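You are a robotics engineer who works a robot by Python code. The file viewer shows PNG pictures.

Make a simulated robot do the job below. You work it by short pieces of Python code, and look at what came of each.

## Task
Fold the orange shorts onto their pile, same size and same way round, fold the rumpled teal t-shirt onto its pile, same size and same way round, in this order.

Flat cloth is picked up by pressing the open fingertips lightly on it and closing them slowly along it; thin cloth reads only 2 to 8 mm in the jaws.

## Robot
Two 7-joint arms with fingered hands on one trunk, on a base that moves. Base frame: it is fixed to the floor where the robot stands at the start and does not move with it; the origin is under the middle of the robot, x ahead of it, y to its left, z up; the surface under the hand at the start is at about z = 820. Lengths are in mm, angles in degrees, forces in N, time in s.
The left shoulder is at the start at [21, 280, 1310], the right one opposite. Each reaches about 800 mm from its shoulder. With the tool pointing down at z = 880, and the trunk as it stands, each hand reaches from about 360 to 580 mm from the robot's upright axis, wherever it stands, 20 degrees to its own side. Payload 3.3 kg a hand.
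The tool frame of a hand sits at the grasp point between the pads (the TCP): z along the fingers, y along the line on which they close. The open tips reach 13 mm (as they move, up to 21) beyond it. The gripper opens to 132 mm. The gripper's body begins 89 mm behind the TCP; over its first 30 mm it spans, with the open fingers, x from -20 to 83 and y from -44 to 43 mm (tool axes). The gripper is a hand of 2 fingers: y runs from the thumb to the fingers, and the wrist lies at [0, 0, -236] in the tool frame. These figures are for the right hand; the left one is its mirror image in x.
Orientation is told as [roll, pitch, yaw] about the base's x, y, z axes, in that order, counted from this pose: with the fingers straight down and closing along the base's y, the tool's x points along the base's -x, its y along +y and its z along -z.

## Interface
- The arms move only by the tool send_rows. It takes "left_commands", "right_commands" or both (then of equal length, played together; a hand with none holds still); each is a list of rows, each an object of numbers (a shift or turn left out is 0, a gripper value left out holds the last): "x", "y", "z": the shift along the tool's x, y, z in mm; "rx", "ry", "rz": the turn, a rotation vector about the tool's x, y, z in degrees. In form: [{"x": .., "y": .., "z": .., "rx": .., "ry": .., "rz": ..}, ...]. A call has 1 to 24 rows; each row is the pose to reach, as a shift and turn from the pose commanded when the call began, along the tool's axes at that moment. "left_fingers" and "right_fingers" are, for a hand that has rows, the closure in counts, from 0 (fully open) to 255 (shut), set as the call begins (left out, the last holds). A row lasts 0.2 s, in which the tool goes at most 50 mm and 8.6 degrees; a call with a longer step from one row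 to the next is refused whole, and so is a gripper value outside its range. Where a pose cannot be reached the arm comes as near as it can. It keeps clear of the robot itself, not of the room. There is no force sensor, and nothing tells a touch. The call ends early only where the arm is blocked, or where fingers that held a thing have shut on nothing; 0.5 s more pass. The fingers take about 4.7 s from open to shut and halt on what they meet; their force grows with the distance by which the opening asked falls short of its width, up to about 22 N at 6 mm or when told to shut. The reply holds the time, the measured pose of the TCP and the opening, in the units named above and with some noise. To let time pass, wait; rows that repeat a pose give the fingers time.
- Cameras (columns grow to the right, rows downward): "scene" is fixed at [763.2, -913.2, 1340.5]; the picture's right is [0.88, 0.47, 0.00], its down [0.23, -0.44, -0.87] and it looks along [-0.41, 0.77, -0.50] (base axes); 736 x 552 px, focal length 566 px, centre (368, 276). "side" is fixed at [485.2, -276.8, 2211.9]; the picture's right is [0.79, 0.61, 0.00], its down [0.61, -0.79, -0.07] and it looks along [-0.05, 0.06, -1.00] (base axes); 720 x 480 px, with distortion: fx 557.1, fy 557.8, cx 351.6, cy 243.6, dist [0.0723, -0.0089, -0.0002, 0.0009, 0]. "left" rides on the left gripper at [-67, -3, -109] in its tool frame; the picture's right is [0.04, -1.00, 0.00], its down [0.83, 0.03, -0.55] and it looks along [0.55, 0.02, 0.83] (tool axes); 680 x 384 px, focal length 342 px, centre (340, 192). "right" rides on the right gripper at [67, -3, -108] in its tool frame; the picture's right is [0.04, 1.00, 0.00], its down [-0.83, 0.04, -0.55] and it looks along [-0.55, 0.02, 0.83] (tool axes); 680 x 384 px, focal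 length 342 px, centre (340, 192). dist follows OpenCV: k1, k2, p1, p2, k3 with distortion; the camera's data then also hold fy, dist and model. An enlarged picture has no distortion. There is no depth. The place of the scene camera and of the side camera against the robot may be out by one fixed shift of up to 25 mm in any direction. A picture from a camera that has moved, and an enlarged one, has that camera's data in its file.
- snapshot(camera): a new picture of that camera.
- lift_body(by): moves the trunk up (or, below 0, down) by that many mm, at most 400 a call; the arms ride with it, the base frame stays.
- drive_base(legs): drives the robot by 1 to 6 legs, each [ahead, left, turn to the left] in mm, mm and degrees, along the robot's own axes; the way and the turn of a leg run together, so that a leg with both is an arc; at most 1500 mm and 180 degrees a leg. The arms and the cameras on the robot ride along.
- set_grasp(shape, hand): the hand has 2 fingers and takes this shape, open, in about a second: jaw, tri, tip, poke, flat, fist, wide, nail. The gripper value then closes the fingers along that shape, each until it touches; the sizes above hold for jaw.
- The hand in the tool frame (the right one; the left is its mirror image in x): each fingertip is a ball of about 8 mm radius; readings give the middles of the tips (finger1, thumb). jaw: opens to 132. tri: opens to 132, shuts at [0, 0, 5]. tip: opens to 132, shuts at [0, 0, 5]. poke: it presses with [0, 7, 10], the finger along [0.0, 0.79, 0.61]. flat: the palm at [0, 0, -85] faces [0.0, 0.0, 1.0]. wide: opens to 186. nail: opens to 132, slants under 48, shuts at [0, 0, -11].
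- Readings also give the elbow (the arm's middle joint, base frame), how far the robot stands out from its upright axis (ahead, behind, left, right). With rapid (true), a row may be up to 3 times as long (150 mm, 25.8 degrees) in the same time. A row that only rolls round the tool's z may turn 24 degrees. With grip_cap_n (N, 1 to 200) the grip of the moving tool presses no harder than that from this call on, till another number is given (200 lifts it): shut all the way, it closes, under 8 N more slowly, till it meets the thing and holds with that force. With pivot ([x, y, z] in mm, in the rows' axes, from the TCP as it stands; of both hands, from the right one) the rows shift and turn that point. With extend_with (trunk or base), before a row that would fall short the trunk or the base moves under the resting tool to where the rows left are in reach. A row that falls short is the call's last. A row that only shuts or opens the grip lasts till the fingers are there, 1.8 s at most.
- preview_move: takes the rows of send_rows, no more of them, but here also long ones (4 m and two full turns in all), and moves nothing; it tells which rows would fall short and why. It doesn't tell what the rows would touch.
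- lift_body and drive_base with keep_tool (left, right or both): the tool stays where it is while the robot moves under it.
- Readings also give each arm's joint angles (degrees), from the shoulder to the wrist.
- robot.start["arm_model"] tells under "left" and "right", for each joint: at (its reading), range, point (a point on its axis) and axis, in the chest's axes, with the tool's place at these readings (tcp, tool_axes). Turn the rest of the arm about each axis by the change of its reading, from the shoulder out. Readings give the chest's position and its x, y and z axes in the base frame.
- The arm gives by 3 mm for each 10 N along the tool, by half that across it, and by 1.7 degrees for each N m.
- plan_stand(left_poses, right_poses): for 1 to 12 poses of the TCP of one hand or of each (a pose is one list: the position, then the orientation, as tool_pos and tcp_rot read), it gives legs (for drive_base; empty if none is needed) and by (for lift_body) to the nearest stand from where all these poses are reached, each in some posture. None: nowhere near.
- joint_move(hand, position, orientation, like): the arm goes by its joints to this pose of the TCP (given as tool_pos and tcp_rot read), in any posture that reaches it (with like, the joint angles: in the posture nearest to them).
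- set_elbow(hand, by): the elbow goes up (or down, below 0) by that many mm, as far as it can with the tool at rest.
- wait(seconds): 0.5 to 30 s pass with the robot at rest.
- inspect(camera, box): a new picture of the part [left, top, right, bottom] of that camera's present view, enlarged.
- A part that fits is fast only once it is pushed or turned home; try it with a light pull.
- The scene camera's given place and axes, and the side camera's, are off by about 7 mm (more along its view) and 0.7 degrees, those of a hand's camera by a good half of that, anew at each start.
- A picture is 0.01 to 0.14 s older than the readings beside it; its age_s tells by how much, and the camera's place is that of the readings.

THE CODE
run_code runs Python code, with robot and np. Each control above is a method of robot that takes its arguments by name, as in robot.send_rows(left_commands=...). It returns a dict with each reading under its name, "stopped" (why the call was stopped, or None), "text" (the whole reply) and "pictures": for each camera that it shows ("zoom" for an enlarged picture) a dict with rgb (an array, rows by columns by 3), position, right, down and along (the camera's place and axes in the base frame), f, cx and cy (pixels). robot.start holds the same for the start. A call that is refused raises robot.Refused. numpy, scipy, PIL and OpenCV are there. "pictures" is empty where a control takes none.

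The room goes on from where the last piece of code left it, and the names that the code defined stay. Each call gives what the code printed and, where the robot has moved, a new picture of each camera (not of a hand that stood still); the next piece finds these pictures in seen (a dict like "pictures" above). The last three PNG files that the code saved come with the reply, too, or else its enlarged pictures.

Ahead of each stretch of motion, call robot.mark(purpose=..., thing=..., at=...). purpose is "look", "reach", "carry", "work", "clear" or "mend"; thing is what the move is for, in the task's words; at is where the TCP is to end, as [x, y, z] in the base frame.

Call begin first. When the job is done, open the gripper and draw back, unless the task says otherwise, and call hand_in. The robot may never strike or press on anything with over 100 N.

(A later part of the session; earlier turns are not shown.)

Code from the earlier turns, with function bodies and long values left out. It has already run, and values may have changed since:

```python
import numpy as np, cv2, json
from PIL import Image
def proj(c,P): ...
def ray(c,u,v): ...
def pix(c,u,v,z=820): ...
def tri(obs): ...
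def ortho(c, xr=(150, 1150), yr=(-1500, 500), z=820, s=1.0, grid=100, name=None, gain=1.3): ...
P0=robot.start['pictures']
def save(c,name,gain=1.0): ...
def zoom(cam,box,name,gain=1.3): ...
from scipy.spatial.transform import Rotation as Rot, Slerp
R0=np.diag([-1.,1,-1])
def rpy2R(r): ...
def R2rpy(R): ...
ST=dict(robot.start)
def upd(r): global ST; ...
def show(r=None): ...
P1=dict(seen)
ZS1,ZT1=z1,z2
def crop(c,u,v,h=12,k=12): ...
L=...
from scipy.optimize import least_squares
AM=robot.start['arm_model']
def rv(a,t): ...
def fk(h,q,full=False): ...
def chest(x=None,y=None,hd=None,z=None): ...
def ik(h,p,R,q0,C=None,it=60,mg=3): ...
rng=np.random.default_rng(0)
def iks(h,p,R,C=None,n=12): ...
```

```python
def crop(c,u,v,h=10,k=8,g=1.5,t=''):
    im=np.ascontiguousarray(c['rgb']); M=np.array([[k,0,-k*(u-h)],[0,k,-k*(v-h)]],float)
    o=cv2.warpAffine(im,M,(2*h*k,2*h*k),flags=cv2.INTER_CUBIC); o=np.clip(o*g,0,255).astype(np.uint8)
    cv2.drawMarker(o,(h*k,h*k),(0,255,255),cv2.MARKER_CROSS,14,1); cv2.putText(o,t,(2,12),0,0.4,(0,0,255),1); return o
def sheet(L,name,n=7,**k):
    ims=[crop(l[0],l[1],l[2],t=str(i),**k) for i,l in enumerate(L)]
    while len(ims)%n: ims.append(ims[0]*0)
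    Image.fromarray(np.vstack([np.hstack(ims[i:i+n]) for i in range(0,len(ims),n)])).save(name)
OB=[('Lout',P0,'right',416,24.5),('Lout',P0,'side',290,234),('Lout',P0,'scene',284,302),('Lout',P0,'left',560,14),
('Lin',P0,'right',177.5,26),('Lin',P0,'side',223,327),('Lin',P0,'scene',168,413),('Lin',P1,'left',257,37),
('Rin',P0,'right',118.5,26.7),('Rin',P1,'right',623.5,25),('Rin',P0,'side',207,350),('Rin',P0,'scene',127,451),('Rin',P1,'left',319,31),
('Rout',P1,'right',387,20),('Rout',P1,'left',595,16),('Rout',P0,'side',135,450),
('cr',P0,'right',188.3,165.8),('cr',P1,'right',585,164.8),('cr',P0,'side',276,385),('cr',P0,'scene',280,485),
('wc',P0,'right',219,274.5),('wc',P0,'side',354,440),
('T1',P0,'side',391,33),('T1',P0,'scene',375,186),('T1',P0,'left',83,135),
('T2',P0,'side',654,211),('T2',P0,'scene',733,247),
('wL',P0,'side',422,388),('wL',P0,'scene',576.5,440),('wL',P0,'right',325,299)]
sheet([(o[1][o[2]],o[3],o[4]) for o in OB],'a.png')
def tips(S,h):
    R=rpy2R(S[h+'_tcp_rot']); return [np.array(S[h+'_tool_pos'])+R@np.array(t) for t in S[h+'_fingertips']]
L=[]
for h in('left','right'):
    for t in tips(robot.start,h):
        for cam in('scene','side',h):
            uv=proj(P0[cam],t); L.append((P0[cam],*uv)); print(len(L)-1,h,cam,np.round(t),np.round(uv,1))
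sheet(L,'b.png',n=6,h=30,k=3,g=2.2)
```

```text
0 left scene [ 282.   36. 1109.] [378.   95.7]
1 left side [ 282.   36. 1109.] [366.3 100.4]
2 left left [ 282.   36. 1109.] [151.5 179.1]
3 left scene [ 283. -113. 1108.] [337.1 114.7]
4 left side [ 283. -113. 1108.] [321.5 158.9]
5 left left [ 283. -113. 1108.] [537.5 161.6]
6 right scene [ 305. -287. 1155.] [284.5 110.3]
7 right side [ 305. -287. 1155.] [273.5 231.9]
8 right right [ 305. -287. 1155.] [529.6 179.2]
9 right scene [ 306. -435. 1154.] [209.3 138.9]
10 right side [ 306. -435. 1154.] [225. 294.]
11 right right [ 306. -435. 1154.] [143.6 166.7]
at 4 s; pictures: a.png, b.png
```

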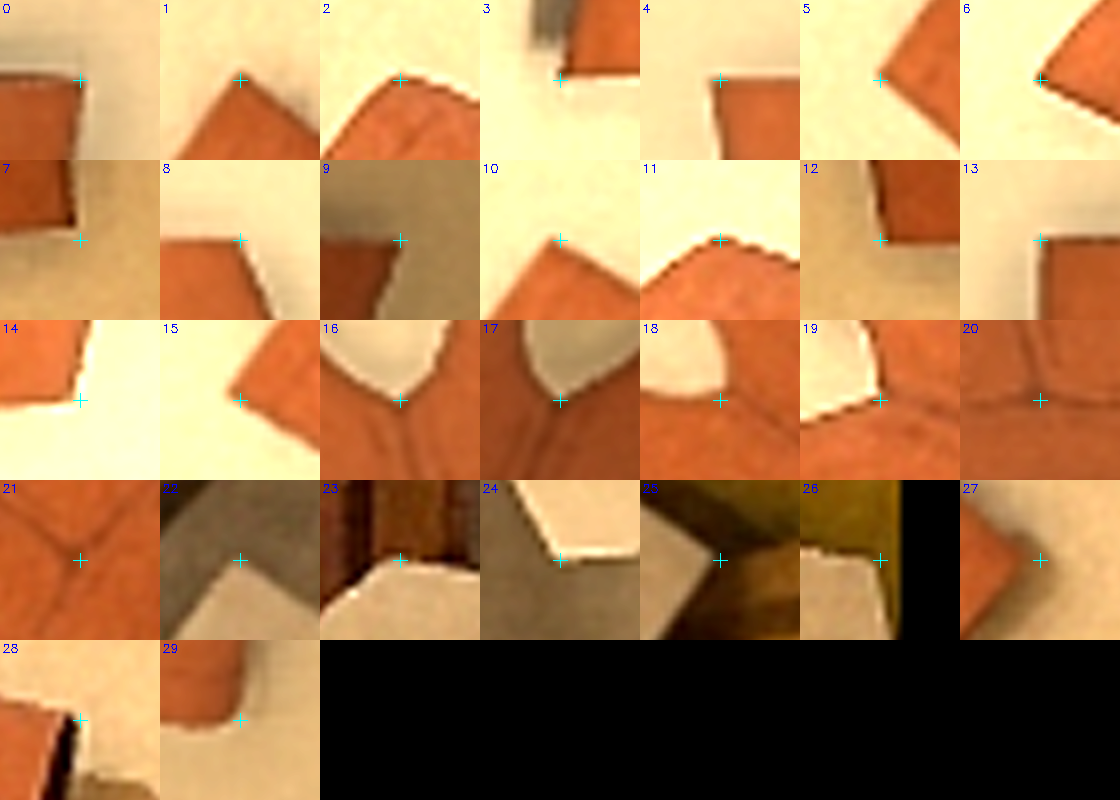

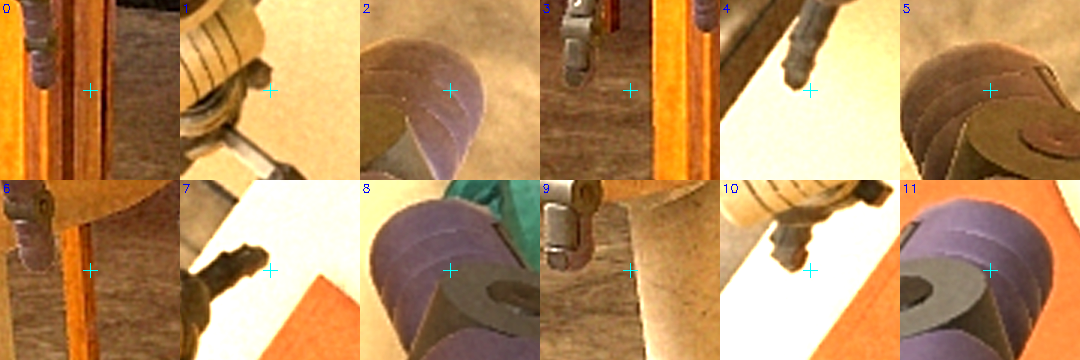

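```python
dl=[(.4,-.5),(.1,-1.2),(.3,-.8),(.2,-.6),(-1,-.3),(-.2,-.6),(0,0),(-.5,-1.6),(.3,0),(0,0),(-.8,-.3),(.5,-.3),(.5,.5),(0,-.3),(-.8,0),(-1.5,-1),(0,0),(0,0),(.6,-.2),(0,0),(-.6,-.4),(-.4,-.2),(0,.2),(-1.3,0),(-.2,.2),(-.5,-.3),(-1.2,.4),(-1.2,-.5),(-.5,-.7),(0,.5)]
OBS=[(o[0],o[2],o[1][o[2]],o[3]+d[0],o[4]+d[1]) for o,d in zip(OB,dl)]
td={0:(-16,-4.7),1:(-3.3,-5.6),3:(-17.3,-6),4:(-4.3,-4.7),6:(-17.7,-5.7),7:(-5,-4),9:(-20,-6.5),10:(-6,-4)}
TP=tips(robot.start,'left')+tips(robot.start,'right')
KN=[(TP[i//3],('scene','side')[i%3],L[i][0],L[i][1]+d[0],L[i][2]+d[1]) for i,d in td.items()]
CAMS=['scene','side','left','right']
def corr(c,name,X):
    x=X[name]; B=np.array([c['right'],c['down'],c['along']]).T
    return B,x
def applyc(c,x,B=None):
    # x: shift and turn in the (unzoomed) camera's axes
    if B is None: B=np.array([c['right'],c['down'],c['along']]).T
    Rw=Rot.from_rotvec(B@np.radians(x[3:])).as_matrix()
    o=dict(c); o['position']=c['position']+B@x[:3]
    for k in('right','down','along'): o[k]=Rw@c[k]
    return o
names=sorted({o[0] for o in OBS})
init={n:pix(*[o[2:] for o in OBS if o[0]==n][0]) for n in names}
ZP={'Lin':(822,1.5),'Rin':(822,1.5),'cr':(822,1.5),'wc':(823,1.5),'T1':(820,1),'T2':(820,1),'Lout':(825,6),'Rout':(825,6),'wL':(835,15)}
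def unpack(v):
    X={n:v[6*i:6*i+6] for i,n in enumerate(CAMS)}; return X,v[24:27],{n:v[27+3*i:30+3*i] for i,n in enumerate(names)}
def res(v):
    X,sh,Pt=unpack(v); r=[]
    for n,cam,c,u,w in OBS: r+=list((proj(applyc(c,X[cam]),Pt[n])-[u,w])/0.7)
    for p,cam,c,u,w in KN: r+=list((proj(applyc(c,X[cam]),p)-[u,w])/1.2)
    for n in CAMS:
        B=np.array([P0[n][k] for k in('right','down','along')]).T
        if n in('scene','side'): r+=list((X[n][:3]-B.T@sh)/[4,4,8])+list(X[n][3:]/0.5)
        else: r+=list(X[n][:3]/2.5)+list(X[n][3:]/0.3)
    r+=list(sh/15)
    for n,(z,s) in ZP.items(): r.append((Pt[n][2]-z)/s)
    return np.array(r)
v0=np.r_[np.zeros(27),np.concatenate([init[n] for n in names])]
sol=least_squares(res,v0); XC,sh,Pt=unpack(sol.x)
print(np.round(sol.fun[:76],1)); print({k:np.round(v,2) for k,v in XC.items()},sh); print({k:np.round(v,1) for k,v in Pt.items()})
def C_(name,c=None): return applyc(seen[name] if c is None else c,XC[name])
print({k:v for k,v in ZS1.items() if k!='rgb'})
ortho(C_('side',P0['side']),xr=(200,900),yr=(-1000,-200),s=1.3,z=823,name='a.png')
ortho(C_('right',P1['right']),xr=(200,1100),yr=(-1500,-500),s=1.1,z=823,name='b.png')
```

```text
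[-0.2  0.1 -0.1 -0.1  0.9  0.2  0.1  0.5  0.2  0.2  0.2  0.  -0.5  0.2
 -0.2  0.1  0.2 -0.3  0.4  0.2  0.  -0.1  0.1  0.1  0.6 -0.2  0.2 -0.3
 -0.3 -0.3 -0.4  0.8 -0.5  0.5 -0.5  0.2  0.6 -1.7 -0.3 -0.1  0.3 -0.1
 -0.3  0.3 -0.5 -0.4  0.2 -0.1  0.1 -0.2  0.2  0.2 -0.2 -0.1  0.2  0.4
 -0.1 -0.1  0.1 -0.2  0.1 -0.1 -0.5  1.   0.6  0.6  0.   0.3 -0.4 -0.3
  0.  -0.3  0.1 -0.3  0.5 -0.3]
{'scene': array([12.57,  6.17, -3.98, -0.2 ,  0.86,  0.15]), 'side': array([11.1 ,  7.31,  3.7 , -0.02, -0.11, -0.19]), 'left': array([ 2.17, -0.72,  1.83,  0.02,  0.08,  0.29]), 'right': array([ 1.46,  2.01,  0.74, -0.15,  0.1 ,  0.29])} [12.96014567  1.00607475 -3.72870662]
{'Lin': array([ 308.2, -550.1,  822.2]), 'Lout': array([ 295.8, -268.2,  827.3]), 'Rin': array([ 311.4, -618.4,  822. ]), 'Rout': array([ 323.5, -901.3,  827.6]), 'T1': array([182.7, 289.2, 820. ]), 'T2': array([969.4, 322.4, 819.9]), 'cr': array([ 498.9, -576.7,  821.8]), 'wL': array([ 779.2, -368.9,  833.9]), 'wc': array([ 727. , -567.3,  823.1])}
{'position': array([ 273.2, -964.1, 1267.3]), 'right': array([-0.0706,  0.9975,  0.0031]), 'down': array([0.8327, 0.0572, 0.5509]), 'along': array([ 0.5493,  0.0415, -0.8346]), 'f': 655.6, 'cx': 652.8, 'cy': 368.6, 'age_s': 0.05}
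at 4 s; pictures: a.png, b.png
```

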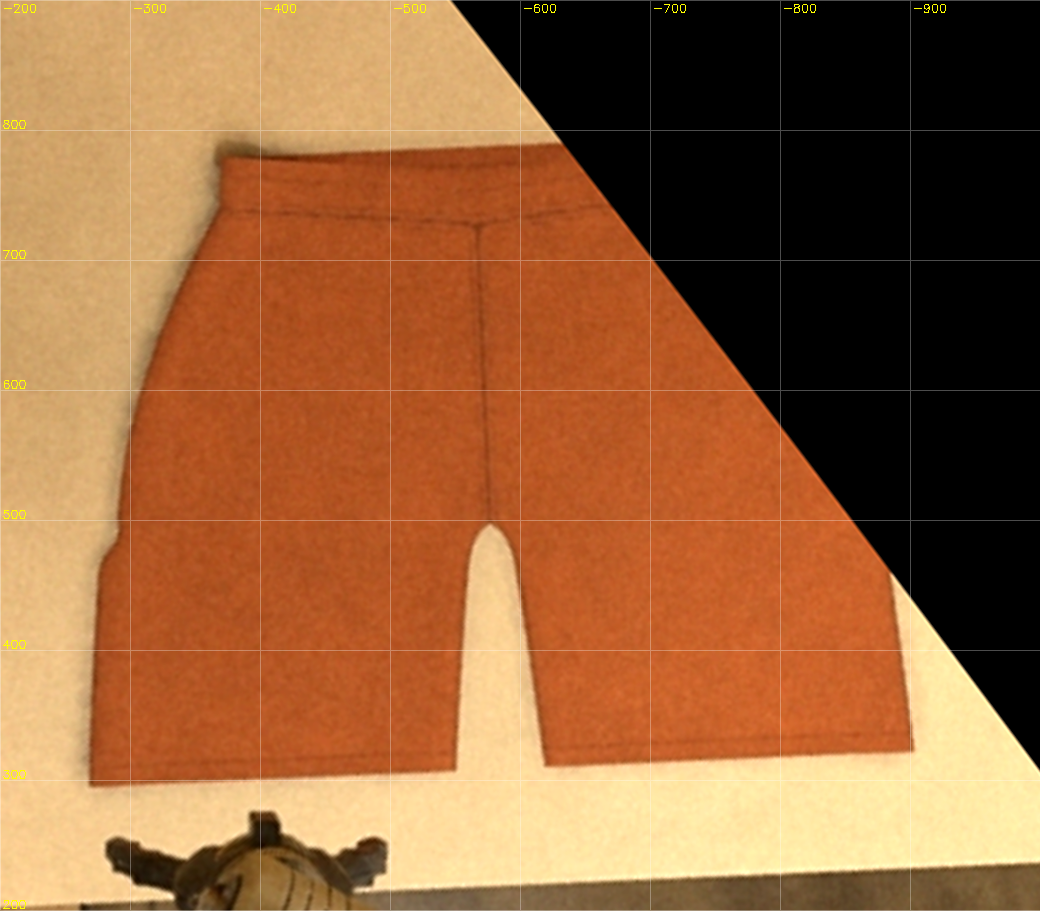

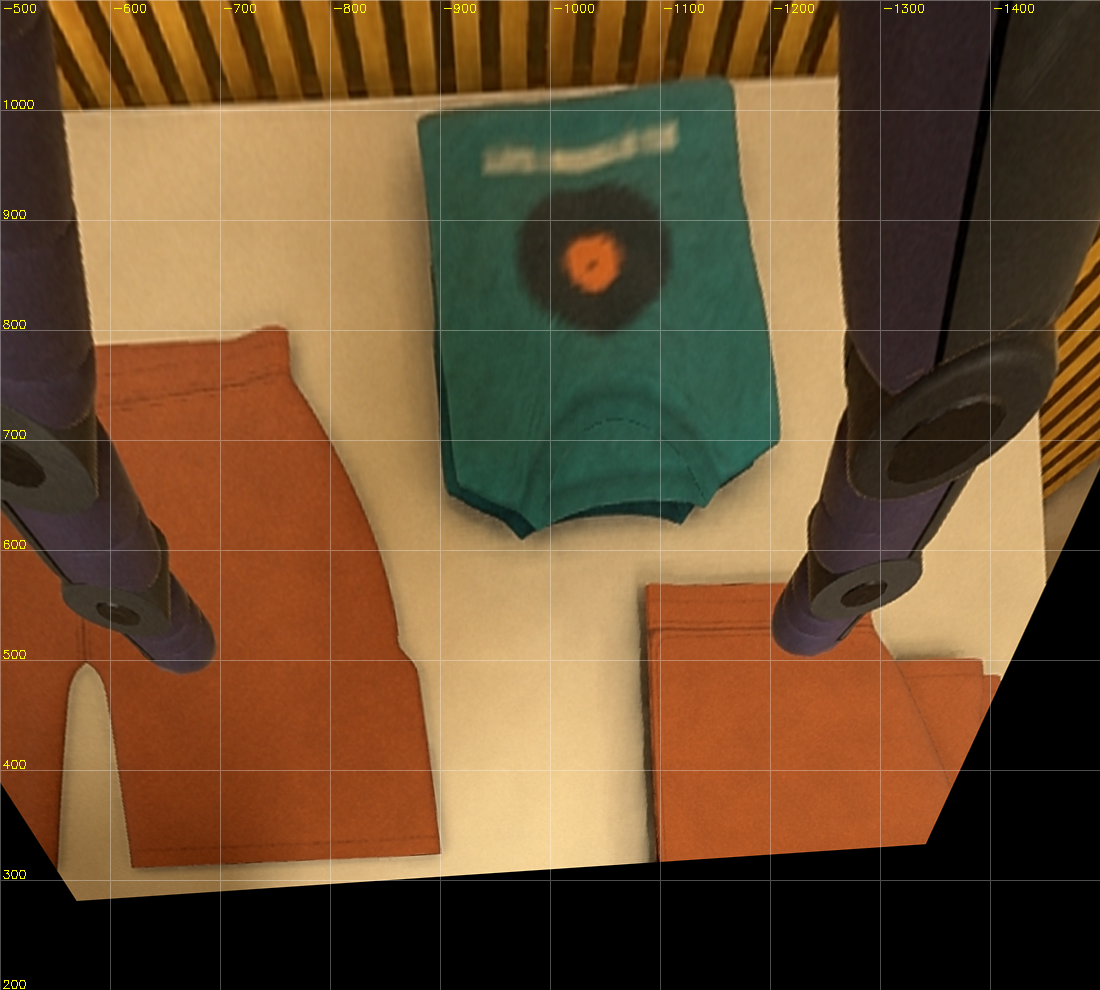

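```python
print('mid box',tri([(C_('left',P0['left']),251,201),(C_('scene',P0['scene']),297,192)]),tri([(C_('left',P0['left']),386,197),(C_('scene',P0['scene']),245,222)]))
TA=2.4
def RZ(a): return Rot.from_euler('z',a,degrees=True).as_matrix()
def RY(a): return Rot.from_euler('y',a,degrees=True).as_matrix()
def RX(a): return Rot.from_euler('x',a,degrees=True).as_matrix()
def ori(yaw,tilt=0,az=0):
    # hand turned by yaw, then the fingers leaned by tilt toward azimuth az
    return RZ(az)@RY(-tilt)@RZ(-az)@RZ(yaw)@R0
def edge_x(y): return 182.7+0.042*(289.2-y)
def arm_pts(h,q,C):
    p,R,pts,ax=fk(h,q,True); cp,cR=C
    chain=[pts[1],pts[3],pts[4],pts[5],p-R[:,2]*89,p]; rad=[60,55,50,45,40]
    out=[]
    for a,b,r in zip(chain[:-1],chain[1:],rad):
        for t in np.linspace(0,1,6): out.append(np.r_[a+(b-a)*t,r])
    out.append(np.r_[p+R@np.array([67 if h=='right' else -67,0,-108]),22])
    o=np.array(out); w=o.copy(); w[:,:3]=o[:,:3]@cR.T+cp
    return o,w
def clear(ql,qr,C):
    (a,aw),(b,bw)=arm_pts('left',ql,C),arm_pts('right',qr,C)
    d=(np.linalg.norm(a[:,None,:3]-b[None,:,:3],axis=2)-a[:,None,3]-b[None,:,3]).min()
    def ch(o):
        o=o[4:]; e=np.maximum(np.abs(o[:,:3]-[0,0,-70])-[125,210,155],0); return (np.linalg.norm(e,axis=1)-o[:,3]).min()
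    tb=min((w[:24,2]-w[:24,3]).min() for w in(aw,bw))-820
    return np.round([d,ch(a),ch(b),tb])
def check(poses,C,ql,qr):
    for pl,Rl,pr,Rr in poses:
        ql,e1,e2=ik('left',pl,Rl,ql,C); qr,e3,e4=ik('right',pr,Rr,qr,C)
        print(np.round([e1,e2,e3,e4]),np.round(ql).astype(int),np.round(qr).astype(int),clear(ql,qr,C))
    return ql,qr
O=np.array([498.9,-576.7,0])
def F(s,t,z): return O+RZ(TA)@np.array([s,t,0])+[0,0,z]
sN,tN=-160,284; sF,tF=238,170
print(F(sN,tN,0),F(sF,tF,0))
for hd,y0,D,zc in[(40,-600,260,1200),(30,-570,260,1200)]:
    print('hd',hd)
    C=chest(edge_x(y0)-160,y0,hd,zc)
    ql=[60,20,-60,90,-50,0,-60]; qr=[20,40,0,60,0,0,-70]
    ql,qr=check([(F(sN,tN,z),ori(TA,0),F(sF,tF,z),ori(180+TA,30,TA)) for z in(950,840)]+[(F(sN,D/2,1040),ori(TA,0),F(sF,D/2,935),ori(180+TA,30,TA))],C,ql,qr)
    C=chest(edge_x(y0-D)-160,y0-D,hd,zc)
    ql,qr=check([(F(sN,-tN,z),ori(TA,0),F(sF,-tF,z),ori(180+TA,30,TA)) for z in(850,950)],C,ql,qr)
```

```text
mid box (array([ 95.4,  81.9, 859.1]), [array([0.9, 2. ]), array([1.1, 0.6])]) (array([ 87.7, -94.5, 853.7]), [array([1.3, 3.4]), array([2. , 1.3])])
[ 327.14766153 -299.64922085    0.        ] [ 729.57237243 -396.8827133     0.        ]
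hd 40
[0. 0. 0. 0.] [ 107   -3 -103   77  -80   19 -138] [  89   -3  -52    5  -55  -55 -162] [188.  61.  69. 162.]
[0. 0. 9. 1.] [  94   -5 -111   73  -71    9 -139] [  77   -3  -55    5  -38  -48 -169] [185.  66.  65.  59.]
[7. 1. 0. 0.] [ 123  -20  -94   75  -81   33 -121] [  92    8  -94   32  -74  -22 -120] [111.  15.  87. 147.]
[74. 14.  0.  0.] [  75  -20  -89   84  -81  -16 -117] [  83   18  -96   48  -67  -27 -116] [169.  35. 107.  62.]
[78. 13.  0.  0.] [  97  -20  -84   91  -81    5 -105] [  94   20  -91   52  -81  -26 -113] [162.  40. 112. 162.]
hd 30
[ 0.  0. 30.  4.] [ 107    8 -100   95  -81   15 -120] [  84   -4  -43   20  -49  -65 -169] [198.  83.  69. 174.]
[ 0.  0. 37.  5.] [  93    6 -109   90  -72    3 -123] [  78   -9  -60    7  -38  -46 -169] [192.  86.  56.  64.]
[0. 0. 0. 0.] [ 123  -17  -94   81  -81   33 -108] [  87   -7  -54    5  -52  -50 -168] [ 82.  20.  63. 147.]
[66. 13.  0.  0.] [  77  -20  -89   83  -81  -14 -107] [  80    1  -86   22  -59  -28 -140] [104.  37.  72.  62.]
[69. 12.  0.  0.] [ 98 -20 -85  89 -81   6 -97] [  91    4  -83   29  -74  -28 -133] [109.  40.  80. 162.]
at 4 s; pictures: none, as the robot has not moved
```

```python
import itertools
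def margin(h,q):
    r=np.array(AM[h]['range']); return min((q-r[:,0]).min(),(r[:,1]-q).min())
for hd,y0,D,zc,tn in[(35,-600,280,1200,25),(35,-630,280,1200,25),(30,-620,280,1160,25),(35,-620,280,1250,25)]:
    print('hd',hd,y0,D,zc)
    C=chest(edge_x(y0)-152,y0,hd,zc)
    ql=[60,20,-60,90,-50,0,-60]; qr=[80,20,-90,40,-50,-30,-110]
    ql,qr=check([(F(sN,tN,z),ori(TA,0),F(sF,tF,z),ori(180+TA,40,TA)) for z in(950,840)]+[(F(sN,D/2,1020),ori(TA,tn,-60),F(sF,D/2,925),ori(180+TA,40,TA))],C,ql,qr)
    C=chest(edge_x(y0-D)-152,y0-D,hd,zc)
    ql,qr=check([(F(sN,-tN,z),ori(TA,tn,-60),F(sF,-tF,z),ori(180+TA,40,TA)) for z in(850,950)],C,ql,qr)
```

```text
hd 35 -600 280 1200
[0. 0. 0. 0.] [ 107    6 -103   90  -80   17 -129] [  88  -13  -77    5  -56  -41 -146] [152.  78.  54. 153.]
[0. 0. 2. 0.] [  94    4 -110   85  -70    6 -132] [  71   -9  -63   13  -27  -52 -169] [152.  83.  50.  44.]
[0. 0. 0. 0.] [ 105   11  -84  108  -68   14 -109] [  81    3  -70   36  -65  -54 -134] [135.  89.  77. 128.]
[0. 0. 0. 0.] [  84  -16 -101   92  -56  -12 -109] [  73   10  -77   44  -56  -53 -133] [139.  47.  83.  53.]
[0. 0. 0. 0.] [ 96 -15 -88  97 -66  -3 -99] [  82   10  -66   48  -77  -57 -126] [122.  49.  91. 153.]
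hd 35 -630 280 1200
[0. 0. 8. 1.] [ 107    9 -104   88  -80   17 -135] [  86  -14  -57    5  -36  -56 -169] [154.  86.  53. 159.]
[ 0.  0. 26.  3.] [  94    8 -111   83  -71    6 -137] [  74  -13  -65    5  -25  -49 -169] [162.  90.  47.  59.]
[0. 0. 0. 0.] [ 104   15  -85  108  -69   15 -113] [  85  -12  -76    6  -52  -42 -148] [115. 100.  54. 128.]
[0. 0. 0. 0.] [  83  -10 -100   95  -57  -12 -111] [  80   -8 -107   17  -55  -24 -121] [103.  55.  55.  53.]
[0. 0. 0. 0.] [  95  -10  -88  101  -66   -2 -101] [  94   -2 -105   35  -70  -23 -112] [115.  57.  69. 153.]
hd 30 -620 280 1160
[ 0.  0. 26.  3.] [ 115   15 -105   97  -79   23 -126] [  90  -16  -55    5  -40  -58 -169] [162.  92.  49. 165.]
[ 0.  0. 33.  4.] [ 102   14 -111   96  -71    9 -126] [  79  -17  -64    5  -29  -50 -169] [164. 101.  46.  62.]
[0. 0. 1. 0.] [ 113   20  -86  113  -66   21 -104] [  85  -13  -55   11  -41  -59 -169] [126. 104.  54. 128.]
[0. 0. 0. 0.] [  93   -8 -100  103  -56   -9  -98] [  78   -6  -72   22  -48  -50 -150] [111.  59.  59.  53.]
[0. 0. 0. 0.] [105  -7 -88 106 -63   3 -90] [  89   -6  -65   23  -64  -53 -145] [ 91.  54.  63. 153.]
hd 35 -620 280 1250
[0. 0. 4. 1.] [  98    9 -101   86  -81    8 -135] [  79  -12  -60    7  -32  -54 -169] [153.  90.  53. 155.]
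[ 0.  0. 33.  3.] [  85    6 -109   77  -70   -1 -141] [  68  -12  -68    6  -20  -46 -169] [163.  85.  42.  64.]
[0. 0. 0. 0.] [  95   14  -84  108  -71    6 -116] [  80  -12  -82    5  -47  -38 -147] [111. 101.  51. 128.]
[0. 0. 0. 0.] [  73  -11 -101   88  -56  -17 -121] [  71  -10  -93    6  -41  -31 -141] [89. 44. 45. 53.]
[0. 0. 9. 2.] [  84  -12  -89   97  -69  -11 -108] [  84  -15 -123    5  -61   -5 -118] [ 54.  54.  49. 153.]
at 4 s; pictures: none, as the robot has not moved
```

```python
CMD={}
def meas(h): return np.array(ST[h+'_tool_pos'],float),rpy2R(ST[h+'_tcp_rot'])
def sync(*hs):
    for h in hs or('left','right'): CMD[h]=meas(h)
TIPLOG=[]
def rows_of(h,poses):
    p0,Rc=CMD[h]; out=[]
    for p,R in poses:
        d=Rc.T@(np.array(p,float)-p0); w=np.degrees(Rot.from_matrix(Rc.T@R).as_rotvec())
        out.append(dict(zip(('x','y','z','rx','ry','rz'),[round(float(a),2) for a in np.r_[d,w]])))
    return out
def ang(Ra,Rb): return np.degrees(Rot.from_matrix(Ra.T@Rb).magnitude())
def path(W,v=45,w=8,n=None,ease=True):
    # W: {hand:[(p,R),...]} same count per hand; common timing
    hs=list(W); K={h:[CMD[h]]+[(np.array(p,float),R) for p,R in W[h]] for h in hs}; m=len(K[hs[0]])
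    seg=[max(max(np.linalg.norm(K[h][i+1][0]-K[h][i][0])/v,ang(K[h][i][1],K[h][i+1][1])/w,1e-3) for h in hs) for i in range(m-1)]
    T=np.r_[0,np.cumsum(seg)]
    if n is None: n=int(np.ceil(T[-1]+(1.0 if ease and T[-1]>2 else 0)))
    wt=np.ones(n)
    if ease and n>3: wt[0]=wt[-1]=0.5
    ts=np.cumsum(wt)/wt.sum()*T[-1]; ts[-1]=T[-1]; out={}
    for h in hs:
        P=np.array([k[0] for k in K[h]]); sl=Slerp(T,Rot.from_matrix([k[1] for k in K[h]]))
        out[h]=[(np.array([np.interp(t,T,P[:,j]) for j in range(3)]),sl(min(t,T[-1])).as_matrix()) for t in ts]
    return out
def cnt(o): return int(round(np.clip(255*(1-o/132),0,255)))
def play(PP,fing={},**kw):
    n=len(next(iter(PP.values()))); k=int(np.ceil(n/24)); b=np.linspace(0,n,k+1).round().astype(int); r=None
    for i,j in zip(b[:-1],b[1:]):
        a={h+'_commands':rows_of(h,PP[h][i:j]) for h in PP}
        for h,c in fing.items(): a[h+'_fingers']=c
        r=upd(robot.send_rows(**a,**kw))
        for h in PP:
            CMD[h]=PP[h][j-1]; TIPLOG.append((h,r[h+'_opening'],r[h+'_fingertips']))
        if r['stopped']:
            print('STOPPED',r['stopped']); print(r['text']); sync(*PP); break
    return r
def err():
    for h in CMD:
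        p,R=meas(h); print(h,'pos',p,'err',np.round(p-CMD[h][0],1),round(ang(R,CMD[h][1]),1),'open',ST[h+'_opening'],ST[h+'_fingertips'],'q',np.round(ST[h+'_joint angles']).astype(int))
def prev(PP,step=1):
    n=len(next(iter(PP.values()))); idx=sorted(set(np.linspace(0,n-1,min(n,24)).round().astype(int)))
    r=robot.preview_move(**{h+'_commands':rows_of(h,[PP[h][i] for i in idx]) for h in PP}); print(r['text']); return r
def base(): 
    cp,cR=chest(); hd=np.degrees(np.arctan2(cR[1,0],cR[0,0])); p=cp-RZ(hd)@np.array([6,-2.4,0]); return p[0],p[1],hd
def leg_to(x,y,hd,frm=None):
    # one leg; way and turn run together as an arc
    x0,y0,h0=frm or base(); d=RZ(-h0)[:2,:2]@np.array([x-x0,y-y0]); t=np.radians(hd-h0)
    if abs(t)>1e-4:
        V=np.array([[np.sin(t),-(1-np.cos(t))],[1-np.cos(t),np.sin(t)]])/t; d=np.linalg.solve(V,d)
    return [round(float(d[0]),1),round(float(d[1]),1),round(hd-h0,2)]
print(base())
robot.mark(purpose='reach',thing='orange shorts',at=[730,-400,1040])
lg=leg_to(edge_x(-590)-158,-590,42); print(lg)
r=upd(robot.drive_base(legs=[lg])); show(); print(base())
r=upd(robot.lift_body(by=-115)); show(); sync()
```

```text
(np.float64(20.925605115617145), np.float64(-608.7950676226733), np.float64(1.8511203915500332))
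[45.7, 2.3, np.float64(40.15)]
left [297.1, -430.8, 1113.6] [0.2, 0.0, 41.8] open 132.0 q [115.3, -16.4, -90.0, 87.4, -83.8, 24.0, -74.9] elb [148.0, -284.0, 1424.0]
right [530.3, -655.6, 1159.2] [0.1, 0.0, 41.7] open 132.0 q [-23.7, 133.1, 38.2, 124.2, -70.4, 34.5, 63.7] elb [478.0, -863.0, 1495.0]
base [56.7, -586.6, 41.5] chest [67.5, -588.4, 1309.2] travel [-591.0, 170.0] t 6.5 stopped None
(np.float64(61.425654152545754), np.float64(-590.6050674650711), np.float64(41.7529727803145))
left [297.0, -430.1, 998.5] [0.1, 0.0, 41.8] open 132.0 q [116.4, -16.4, -89.5, 88.3, -83.8, 23.9, -73.9] elb [151.0, -281.1, 1309.0]
right [530.2, -655.5, 1045.1] [0.1, 0.0, 41.7] open 132.0 q [-15.1, 140.0, 24.9, 125.8, -57.7, 36.4, 65.6] elb [453.0, -854.0, 1409.0]
base [56.7, -586.7, 41.4] chest [70.2, -585.1, 1194.4] travel [-476.0, 285.0] t 8.5 stopped None
at 9 s; pictures: scene, right, left, side
```

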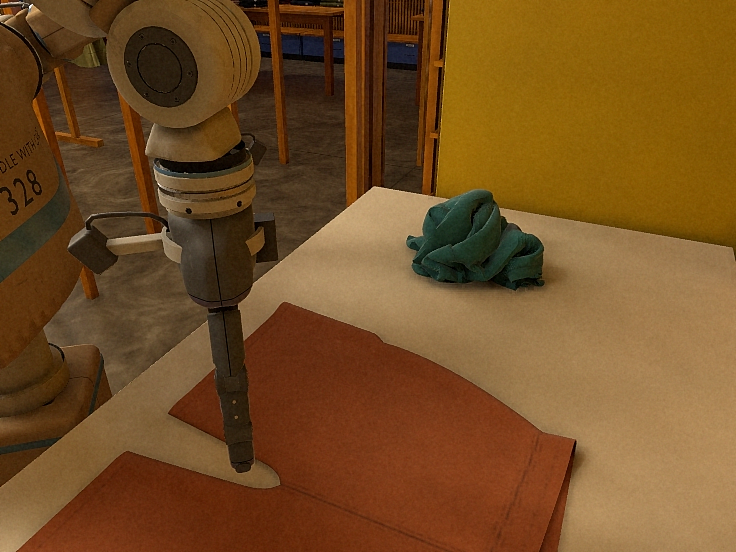

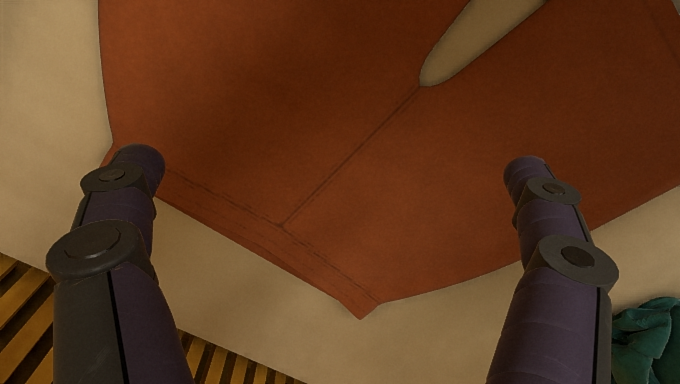

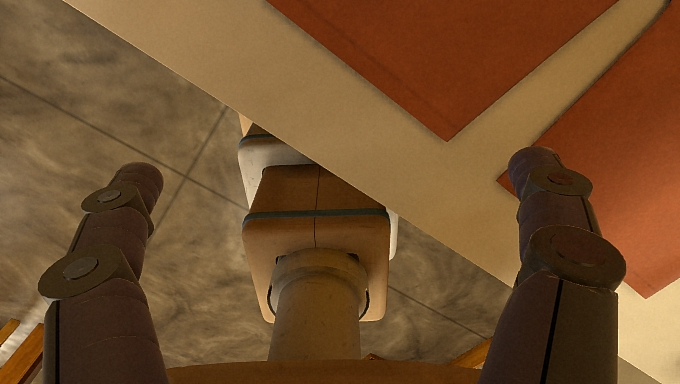

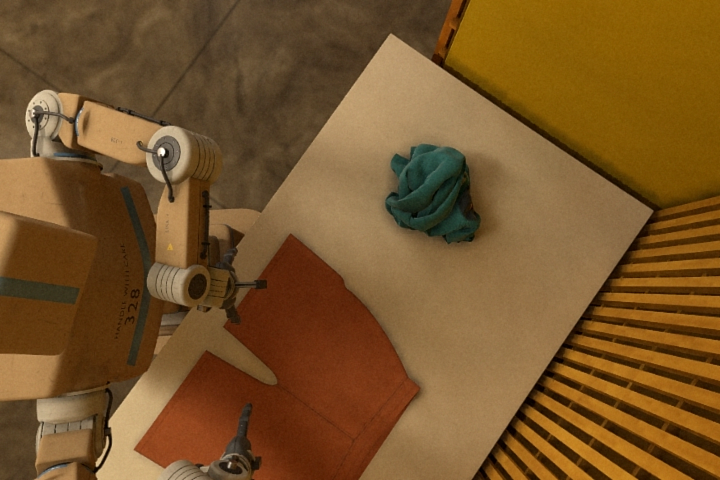

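```python
print(pix(C_('right'),421,86,822),Pt['cr'],pix(C_('right'),285,226,823),Pt['wc'])
print(pix(C_('left'),447,141,822),Pt['Lin'],pix(C_('left'),497,179,822),Pt['Rin'],pix(C_('left'),646,298,827),Pt['Rout'])
sF,tF=230,172
RN=ori(TA,0); RF=ori(180+TA,40,TA)
print(F(sN,tN,0),F(sF,tF,0))
PP=path({'left':[(F(sN,tN,900),RN)],'right':[(F(sF,tF,900),RF)]})
print(len(PP['left'])); r=prev(PP)
print(r.keys())
C=chest()
for z in (900,835):
    for e,q in iks('right',F(sF,tF,z),RF,C,10)[:6]: print(z,round(e,1),np.round(q))
```

```text
[ 497.9 -573.1  822. ] [ 498.9155619  -576.7319054   821.81779584] [ 724.4 -559.5  823. ] [ 726.965217   -567.32844631  823.1474408 ]
[ 307.9 -549.3  822. ] [ 308.23757086 -550.1176191   822.22888487] [ 311.8 -618.   822. ] [ 311.38466706 -618.41227479  821.97837783] [ 323.1 -899.8  827. ] [ 323.52864906 -901.25056841  827.58833583]
[ 327.14766153 -299.64922085    0.        ] [ 721.49563848 -395.21947287    0.        ]
19
right hand would fall short: row 5, 6, 7, 8, 9, 10, 11, 12, 13, 14, 15, 16, 17, 18, 19 (row 5: joint 2, 5 at its end (1 is at the shoulder); short by 5.0 mm and 2.0 degrees; another posture of the arm reaches the last pose; with extend_with the robot looks for a place from which the rows are in reach)
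left fingertips at the last pose, as now bent (base frame): [[322.0, -226.0, 895.0], [329.0, -374.0, 896.0]]
right fingertips at the last pose, as now bent (base frame): [[727.0, -468.0, 897.0], [721.0, -321.0, 897.0]]
dict_keys(['stopped', 'text', 'right hand would fall short', 'left fingertips at the last pose, as now bent (base frame)', 'right fingertips at the last pose, as now bent (base frame)', 'pictures'])
900 0.0 [  59.   12.  -36.   61.  -41.  -86. -169.]
900 0.0 [ 60. -20.   5.  45.  72. -43.  62.]
900 0.0 [  87.    9.  -95.   45.  -72.  -38. -108.]
900 0.0 [ 53.  11. -39.  67.   2. -89. 153.]
900 0.0 [ 59. -20.   5.  45.  72. -43.  62.]
900 0.3 [  85.   10.  -87.   45.  -72.  -44. -112.]
835 0.0 [ 49.  -3. -31.  48.  46. -68. 110.]
835 0.0 [ 52.  11. -44.  58.  -9. -79. 169.]
835 0.1 [  67.   12.  -64.   45.  -51.  -64. -142.]
835 0.2 [ 55. -19.   8.  38.  61. -36.  74.]
835 18.1 [  78.  -12. -129.    5.  -57.   -4. -109.]
835 35.8 [ 88. -20. 144.  41.  -0.  29. -23.]
at 9 s; pictures: scene, side
```

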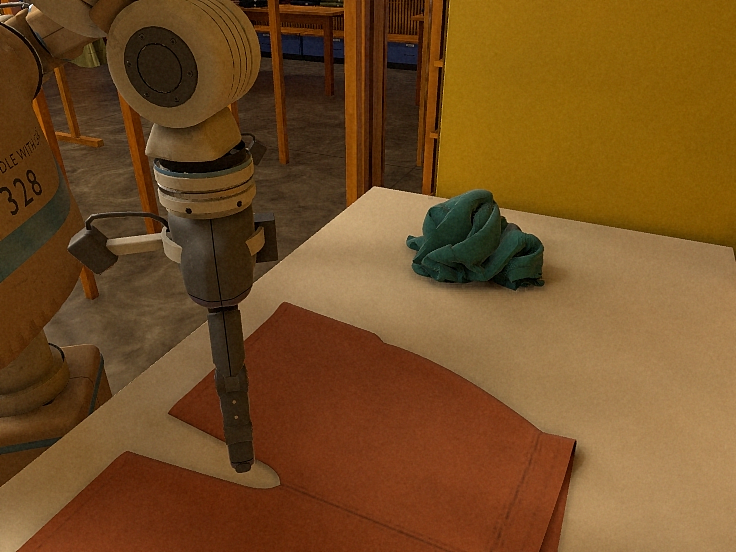

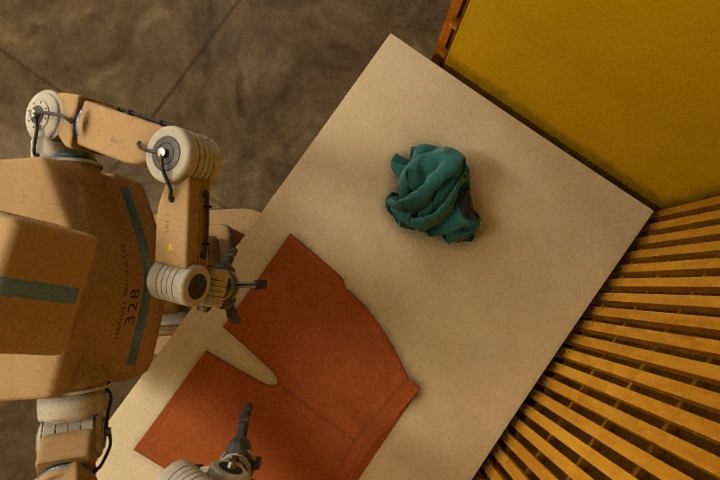

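```python
def jmove(h,p,R,like=None):
    a=dict(hand=h,position=[float(x) for x in p],orientation=[float(x) for x in R2rpy(R)])
    if like is not None: a['like']=[float(x) for x in like]
    r=upd(robot.joint_move(**a)); 
    if r['stopped']: print('STOPPED',r['stopped']); sync(h)
    else: CMD[h]=(np.array(p,float),R)
    return r
RF=ori(180+TA,37,TA)
robot.mark(purpose='reach',thing='orange shorts',at=[float(a) for a in F(sF,tF,840)])
r=jmove('right',F(sF-10,tF-15,960),RF,[88,12,-90,50,-72,-38,-110]); err()
PP=path({'left':[(F(sN,tN,900),RN),(F(sN,tN,862),RN)],'right':[(F(sF,tF,895),RF),(F(sF,tF,860),RF)]},n=15)
r=play(PP,{'left':cnt(44),'right':cnt(44)}); err(); show()
```

```text
left pos [ 297.4 -430.1  997.7] err [ 0.4  0.  -0.8] 0.1 open 132.0 [[-0.2, 73.6, 4.5], [-1.0, -75.3, 5.7]] q [116 -17 -90  88 -84  24 -74]
right pos [ 714.5 -411.   958. ] err [ 2.4 -0.4 -2. ] 0.2 open 132.0 [[0.6, 73.8, 4.7], [-0.1, -74.2, 4.9]] q [ 101   13 -105   58  -80  -22  -96]
left pos [ 326.  -299.5  863. ] err [-1.1  0.1  1. ] 0.2 open 44.6 [[-0.9, 28.5, 5.0], [-0.8, -29.8, 4.8]] q [ 106   -8 -120   81  -60   19 -129]
right pos [ 721.7 -395.1  860.3] err [0.2 0.1 0.3] 0.2 open 42.6 [[-0.5, 30.0, 4.9], [-0.4, -30.0, 3.8]] q [  90    6 -116   44  -64  -19  -99]
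left [326.0, -299.5, 863.0] [-0.1, 0.2, 2.5] open 44.6 q [106.2, -8.4, -120.4, 80.9, -59.8, 19.3, -128.6] elb [147.0, -228.0, 1253.0]
right [721.7, -395.1, 860.3] [-0.2, 36.9, -177.7] open 42.6 q [90.1, 5.5, -115.9, 44.2, -64.4, -19.3, -98.7] elb [487.0, -589.0, 1176.0]
base [56.7, -586.7, 41.4] chest [70.9, -582.6, 1194.4] travel [-476.0, 285.0] t 16.9 stopped None
at 17 s; pictures: scene, right, left, side
```

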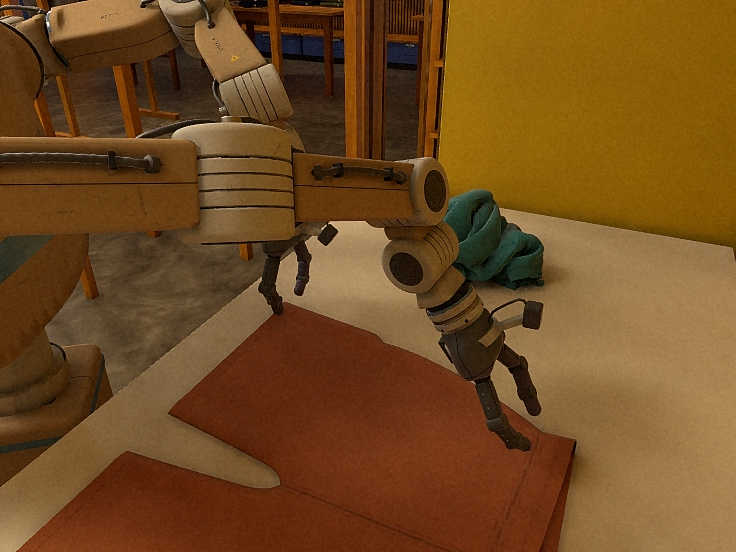

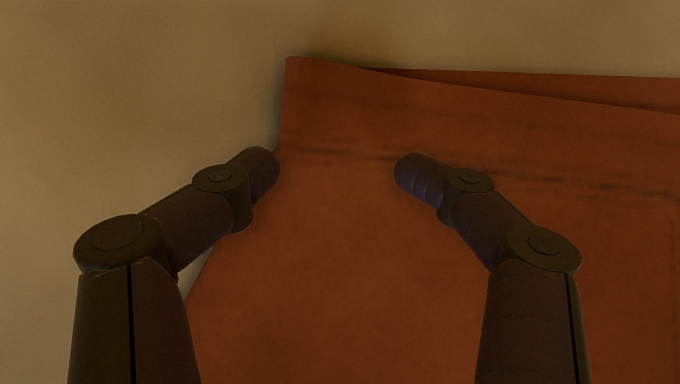

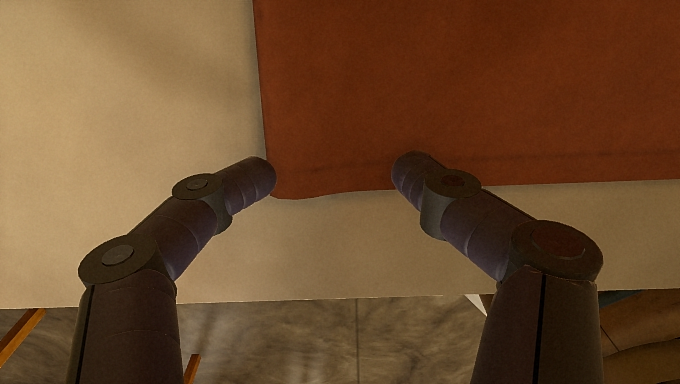

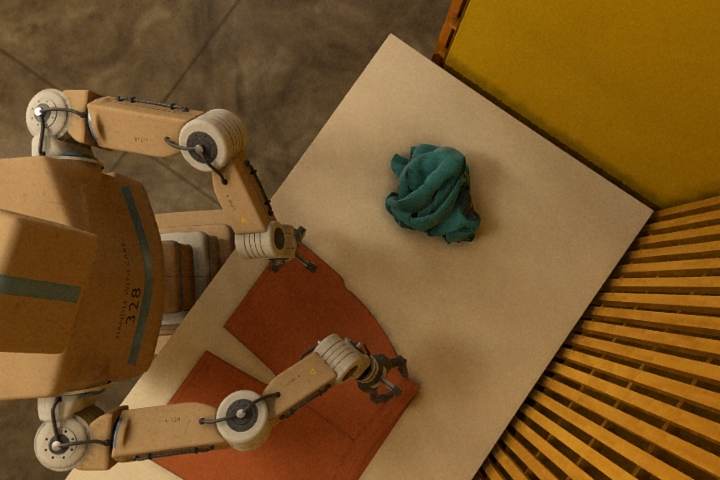

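```python
robot.mark(purpose='reach',thing='orange shorts',at=[float(a) for a in F(sN,tN,832)])
PP=path({'left':[(F(sN,tN-2,832.5),RN)],'right':[(F(sF,tF-1,831.5),RF)]},n=5)
r=play(PP); err()
```

```text
left pos [ 325.8 -301.7  835.2] err [-1.4 -0.1  2.7] 0.2 open 44.9 [[-0.1, 30.6, 4.3], [-0.8, -29.8, 4.8]] q [ 102  -10 -123   78  -58   17 -129]
right pos [ 721.9 -396.   835. ] err [0.4 0.2 3.5] 0.2 open 42.9 [[-0.5, 30.0, 4.9], [-0.4, -30.0, 3.8]] q [  86    4 -117   40  -61  -19 -100]
at 18 s; pictures: scene, right, left, side
```

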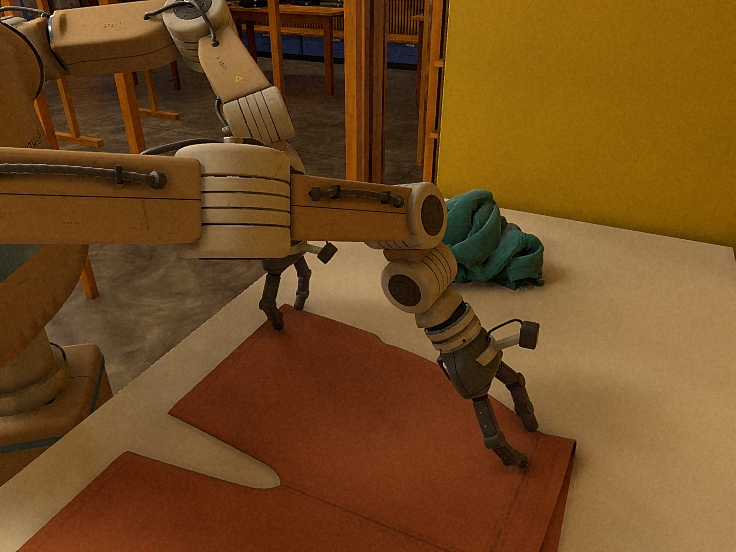

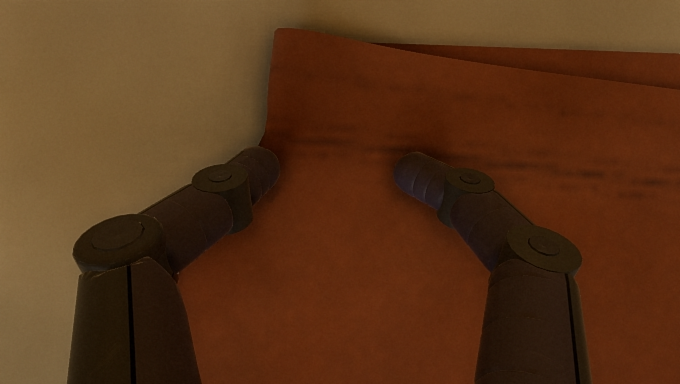

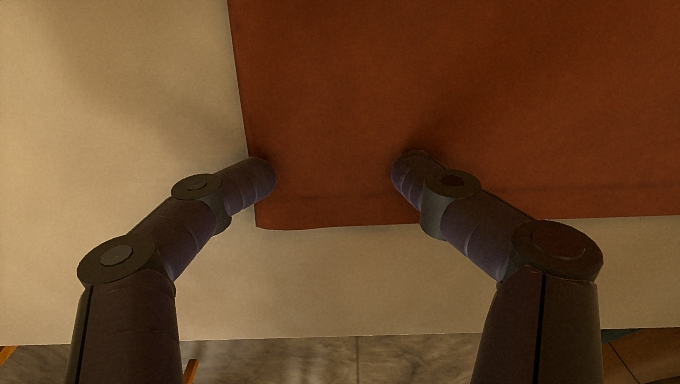

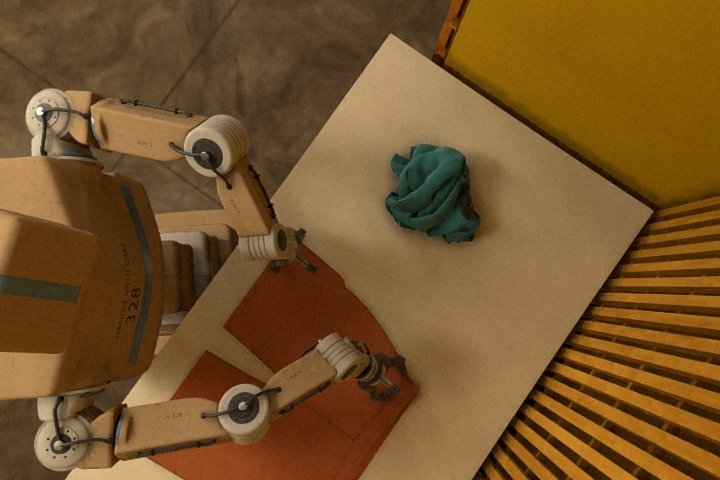

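```python
def hold(hs,n,fing,**kw): return play({h:[CMD[h]]*n for h in hs},fing,**kw)
r=hold(['left','right'],2,{'left':255,'right':255}); err(); print(r['time_s'])
```

```text
left pos [ 326.  -302.4  834.7] err [-1.2 -0.8  2.2] 0.3 open 9.9 [[-0.5, 1.7, 1.7], [-0.2, -16.4, 2.4]] q [ 102  -10 -123   78  -58   17 -129]
right pos [ 721.9 -396.7  833.5] err [ 0.4 -0.5  2. ] 0.1 open 11.6 [[0.3, 18.6, 3.1], [0.7, 0.6, 2.2]] q [  86    4 -117   40  -61  -19 -100]
21.0
at 21 s; pictures: scene, right, left, side
```

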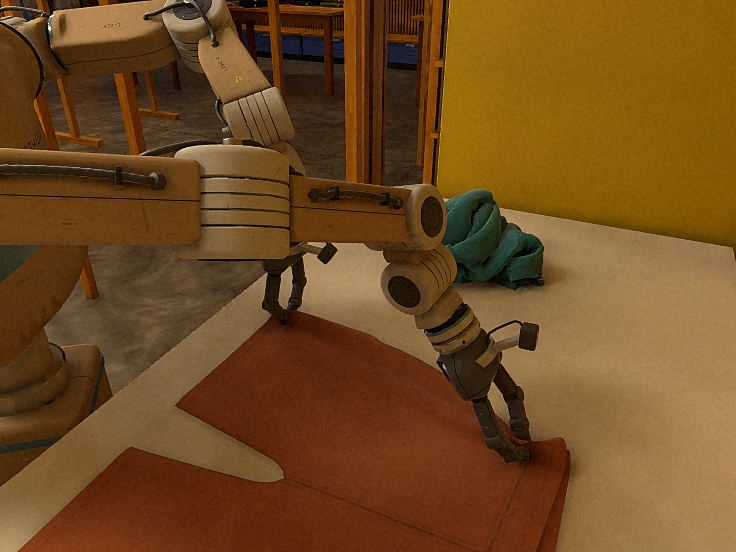

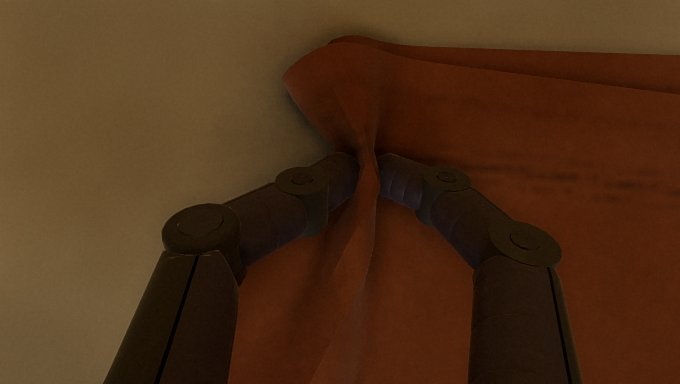

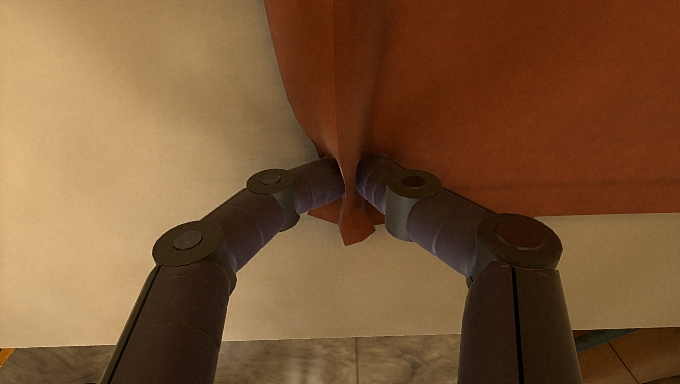

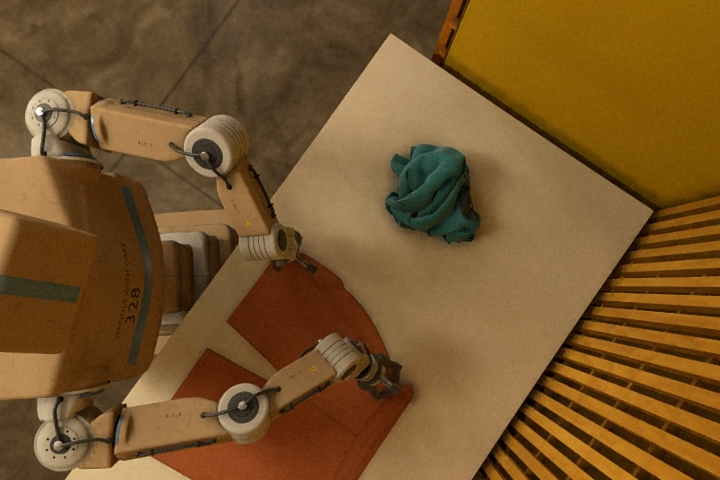

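```python
zs=zoom('side',[100,220,460,480],'z.png')
def Z(cam,box,name='z.png',gain=1.4): return applyc(zoom(cam,box,name,gain),XC[cam])
ortho(C_('side'),xr=(200,900),yr=(-1000,-200),s=1.3,z=823,name='a.png')
cs=C_('scene'); print(pix(cs,284,479,822),pix(cs,130,447,822),pix(cs,176,406,822), pix(C_('side'),136,448,826))
D=280
PP=path({'left':[(F(sN,262,900),RN),(F(sN,205,975),ori(TA,12,-60)),(F(sN,D/2+10,1015),ori(TA,22,-60))],'right':[(F(sF,164,868),RF),(F(sF,155,895),RF),(F(sF,D/2+4,908),RF)]},v=35)
r=prev(PP)
```

```text
[ 498.5 -567.9  822. ] [ 309.4 -612.9  822. ] [ 308.1 -535.2  822. ] [ 326.3 -895.3  826. ]
every row is in reach
left fingertips at the last pose, as now bent (base frame): [[332.0, -432.0, 1013.0], [332.0, -449.0, 1018.0]]
right fingertips at the last pose, as now bent (base frame): [[725.0, -442.0, 906.0], [724.0, -424.0, 906.0]]
at 21 s; pictures: scene, side, z.png, a.png
```

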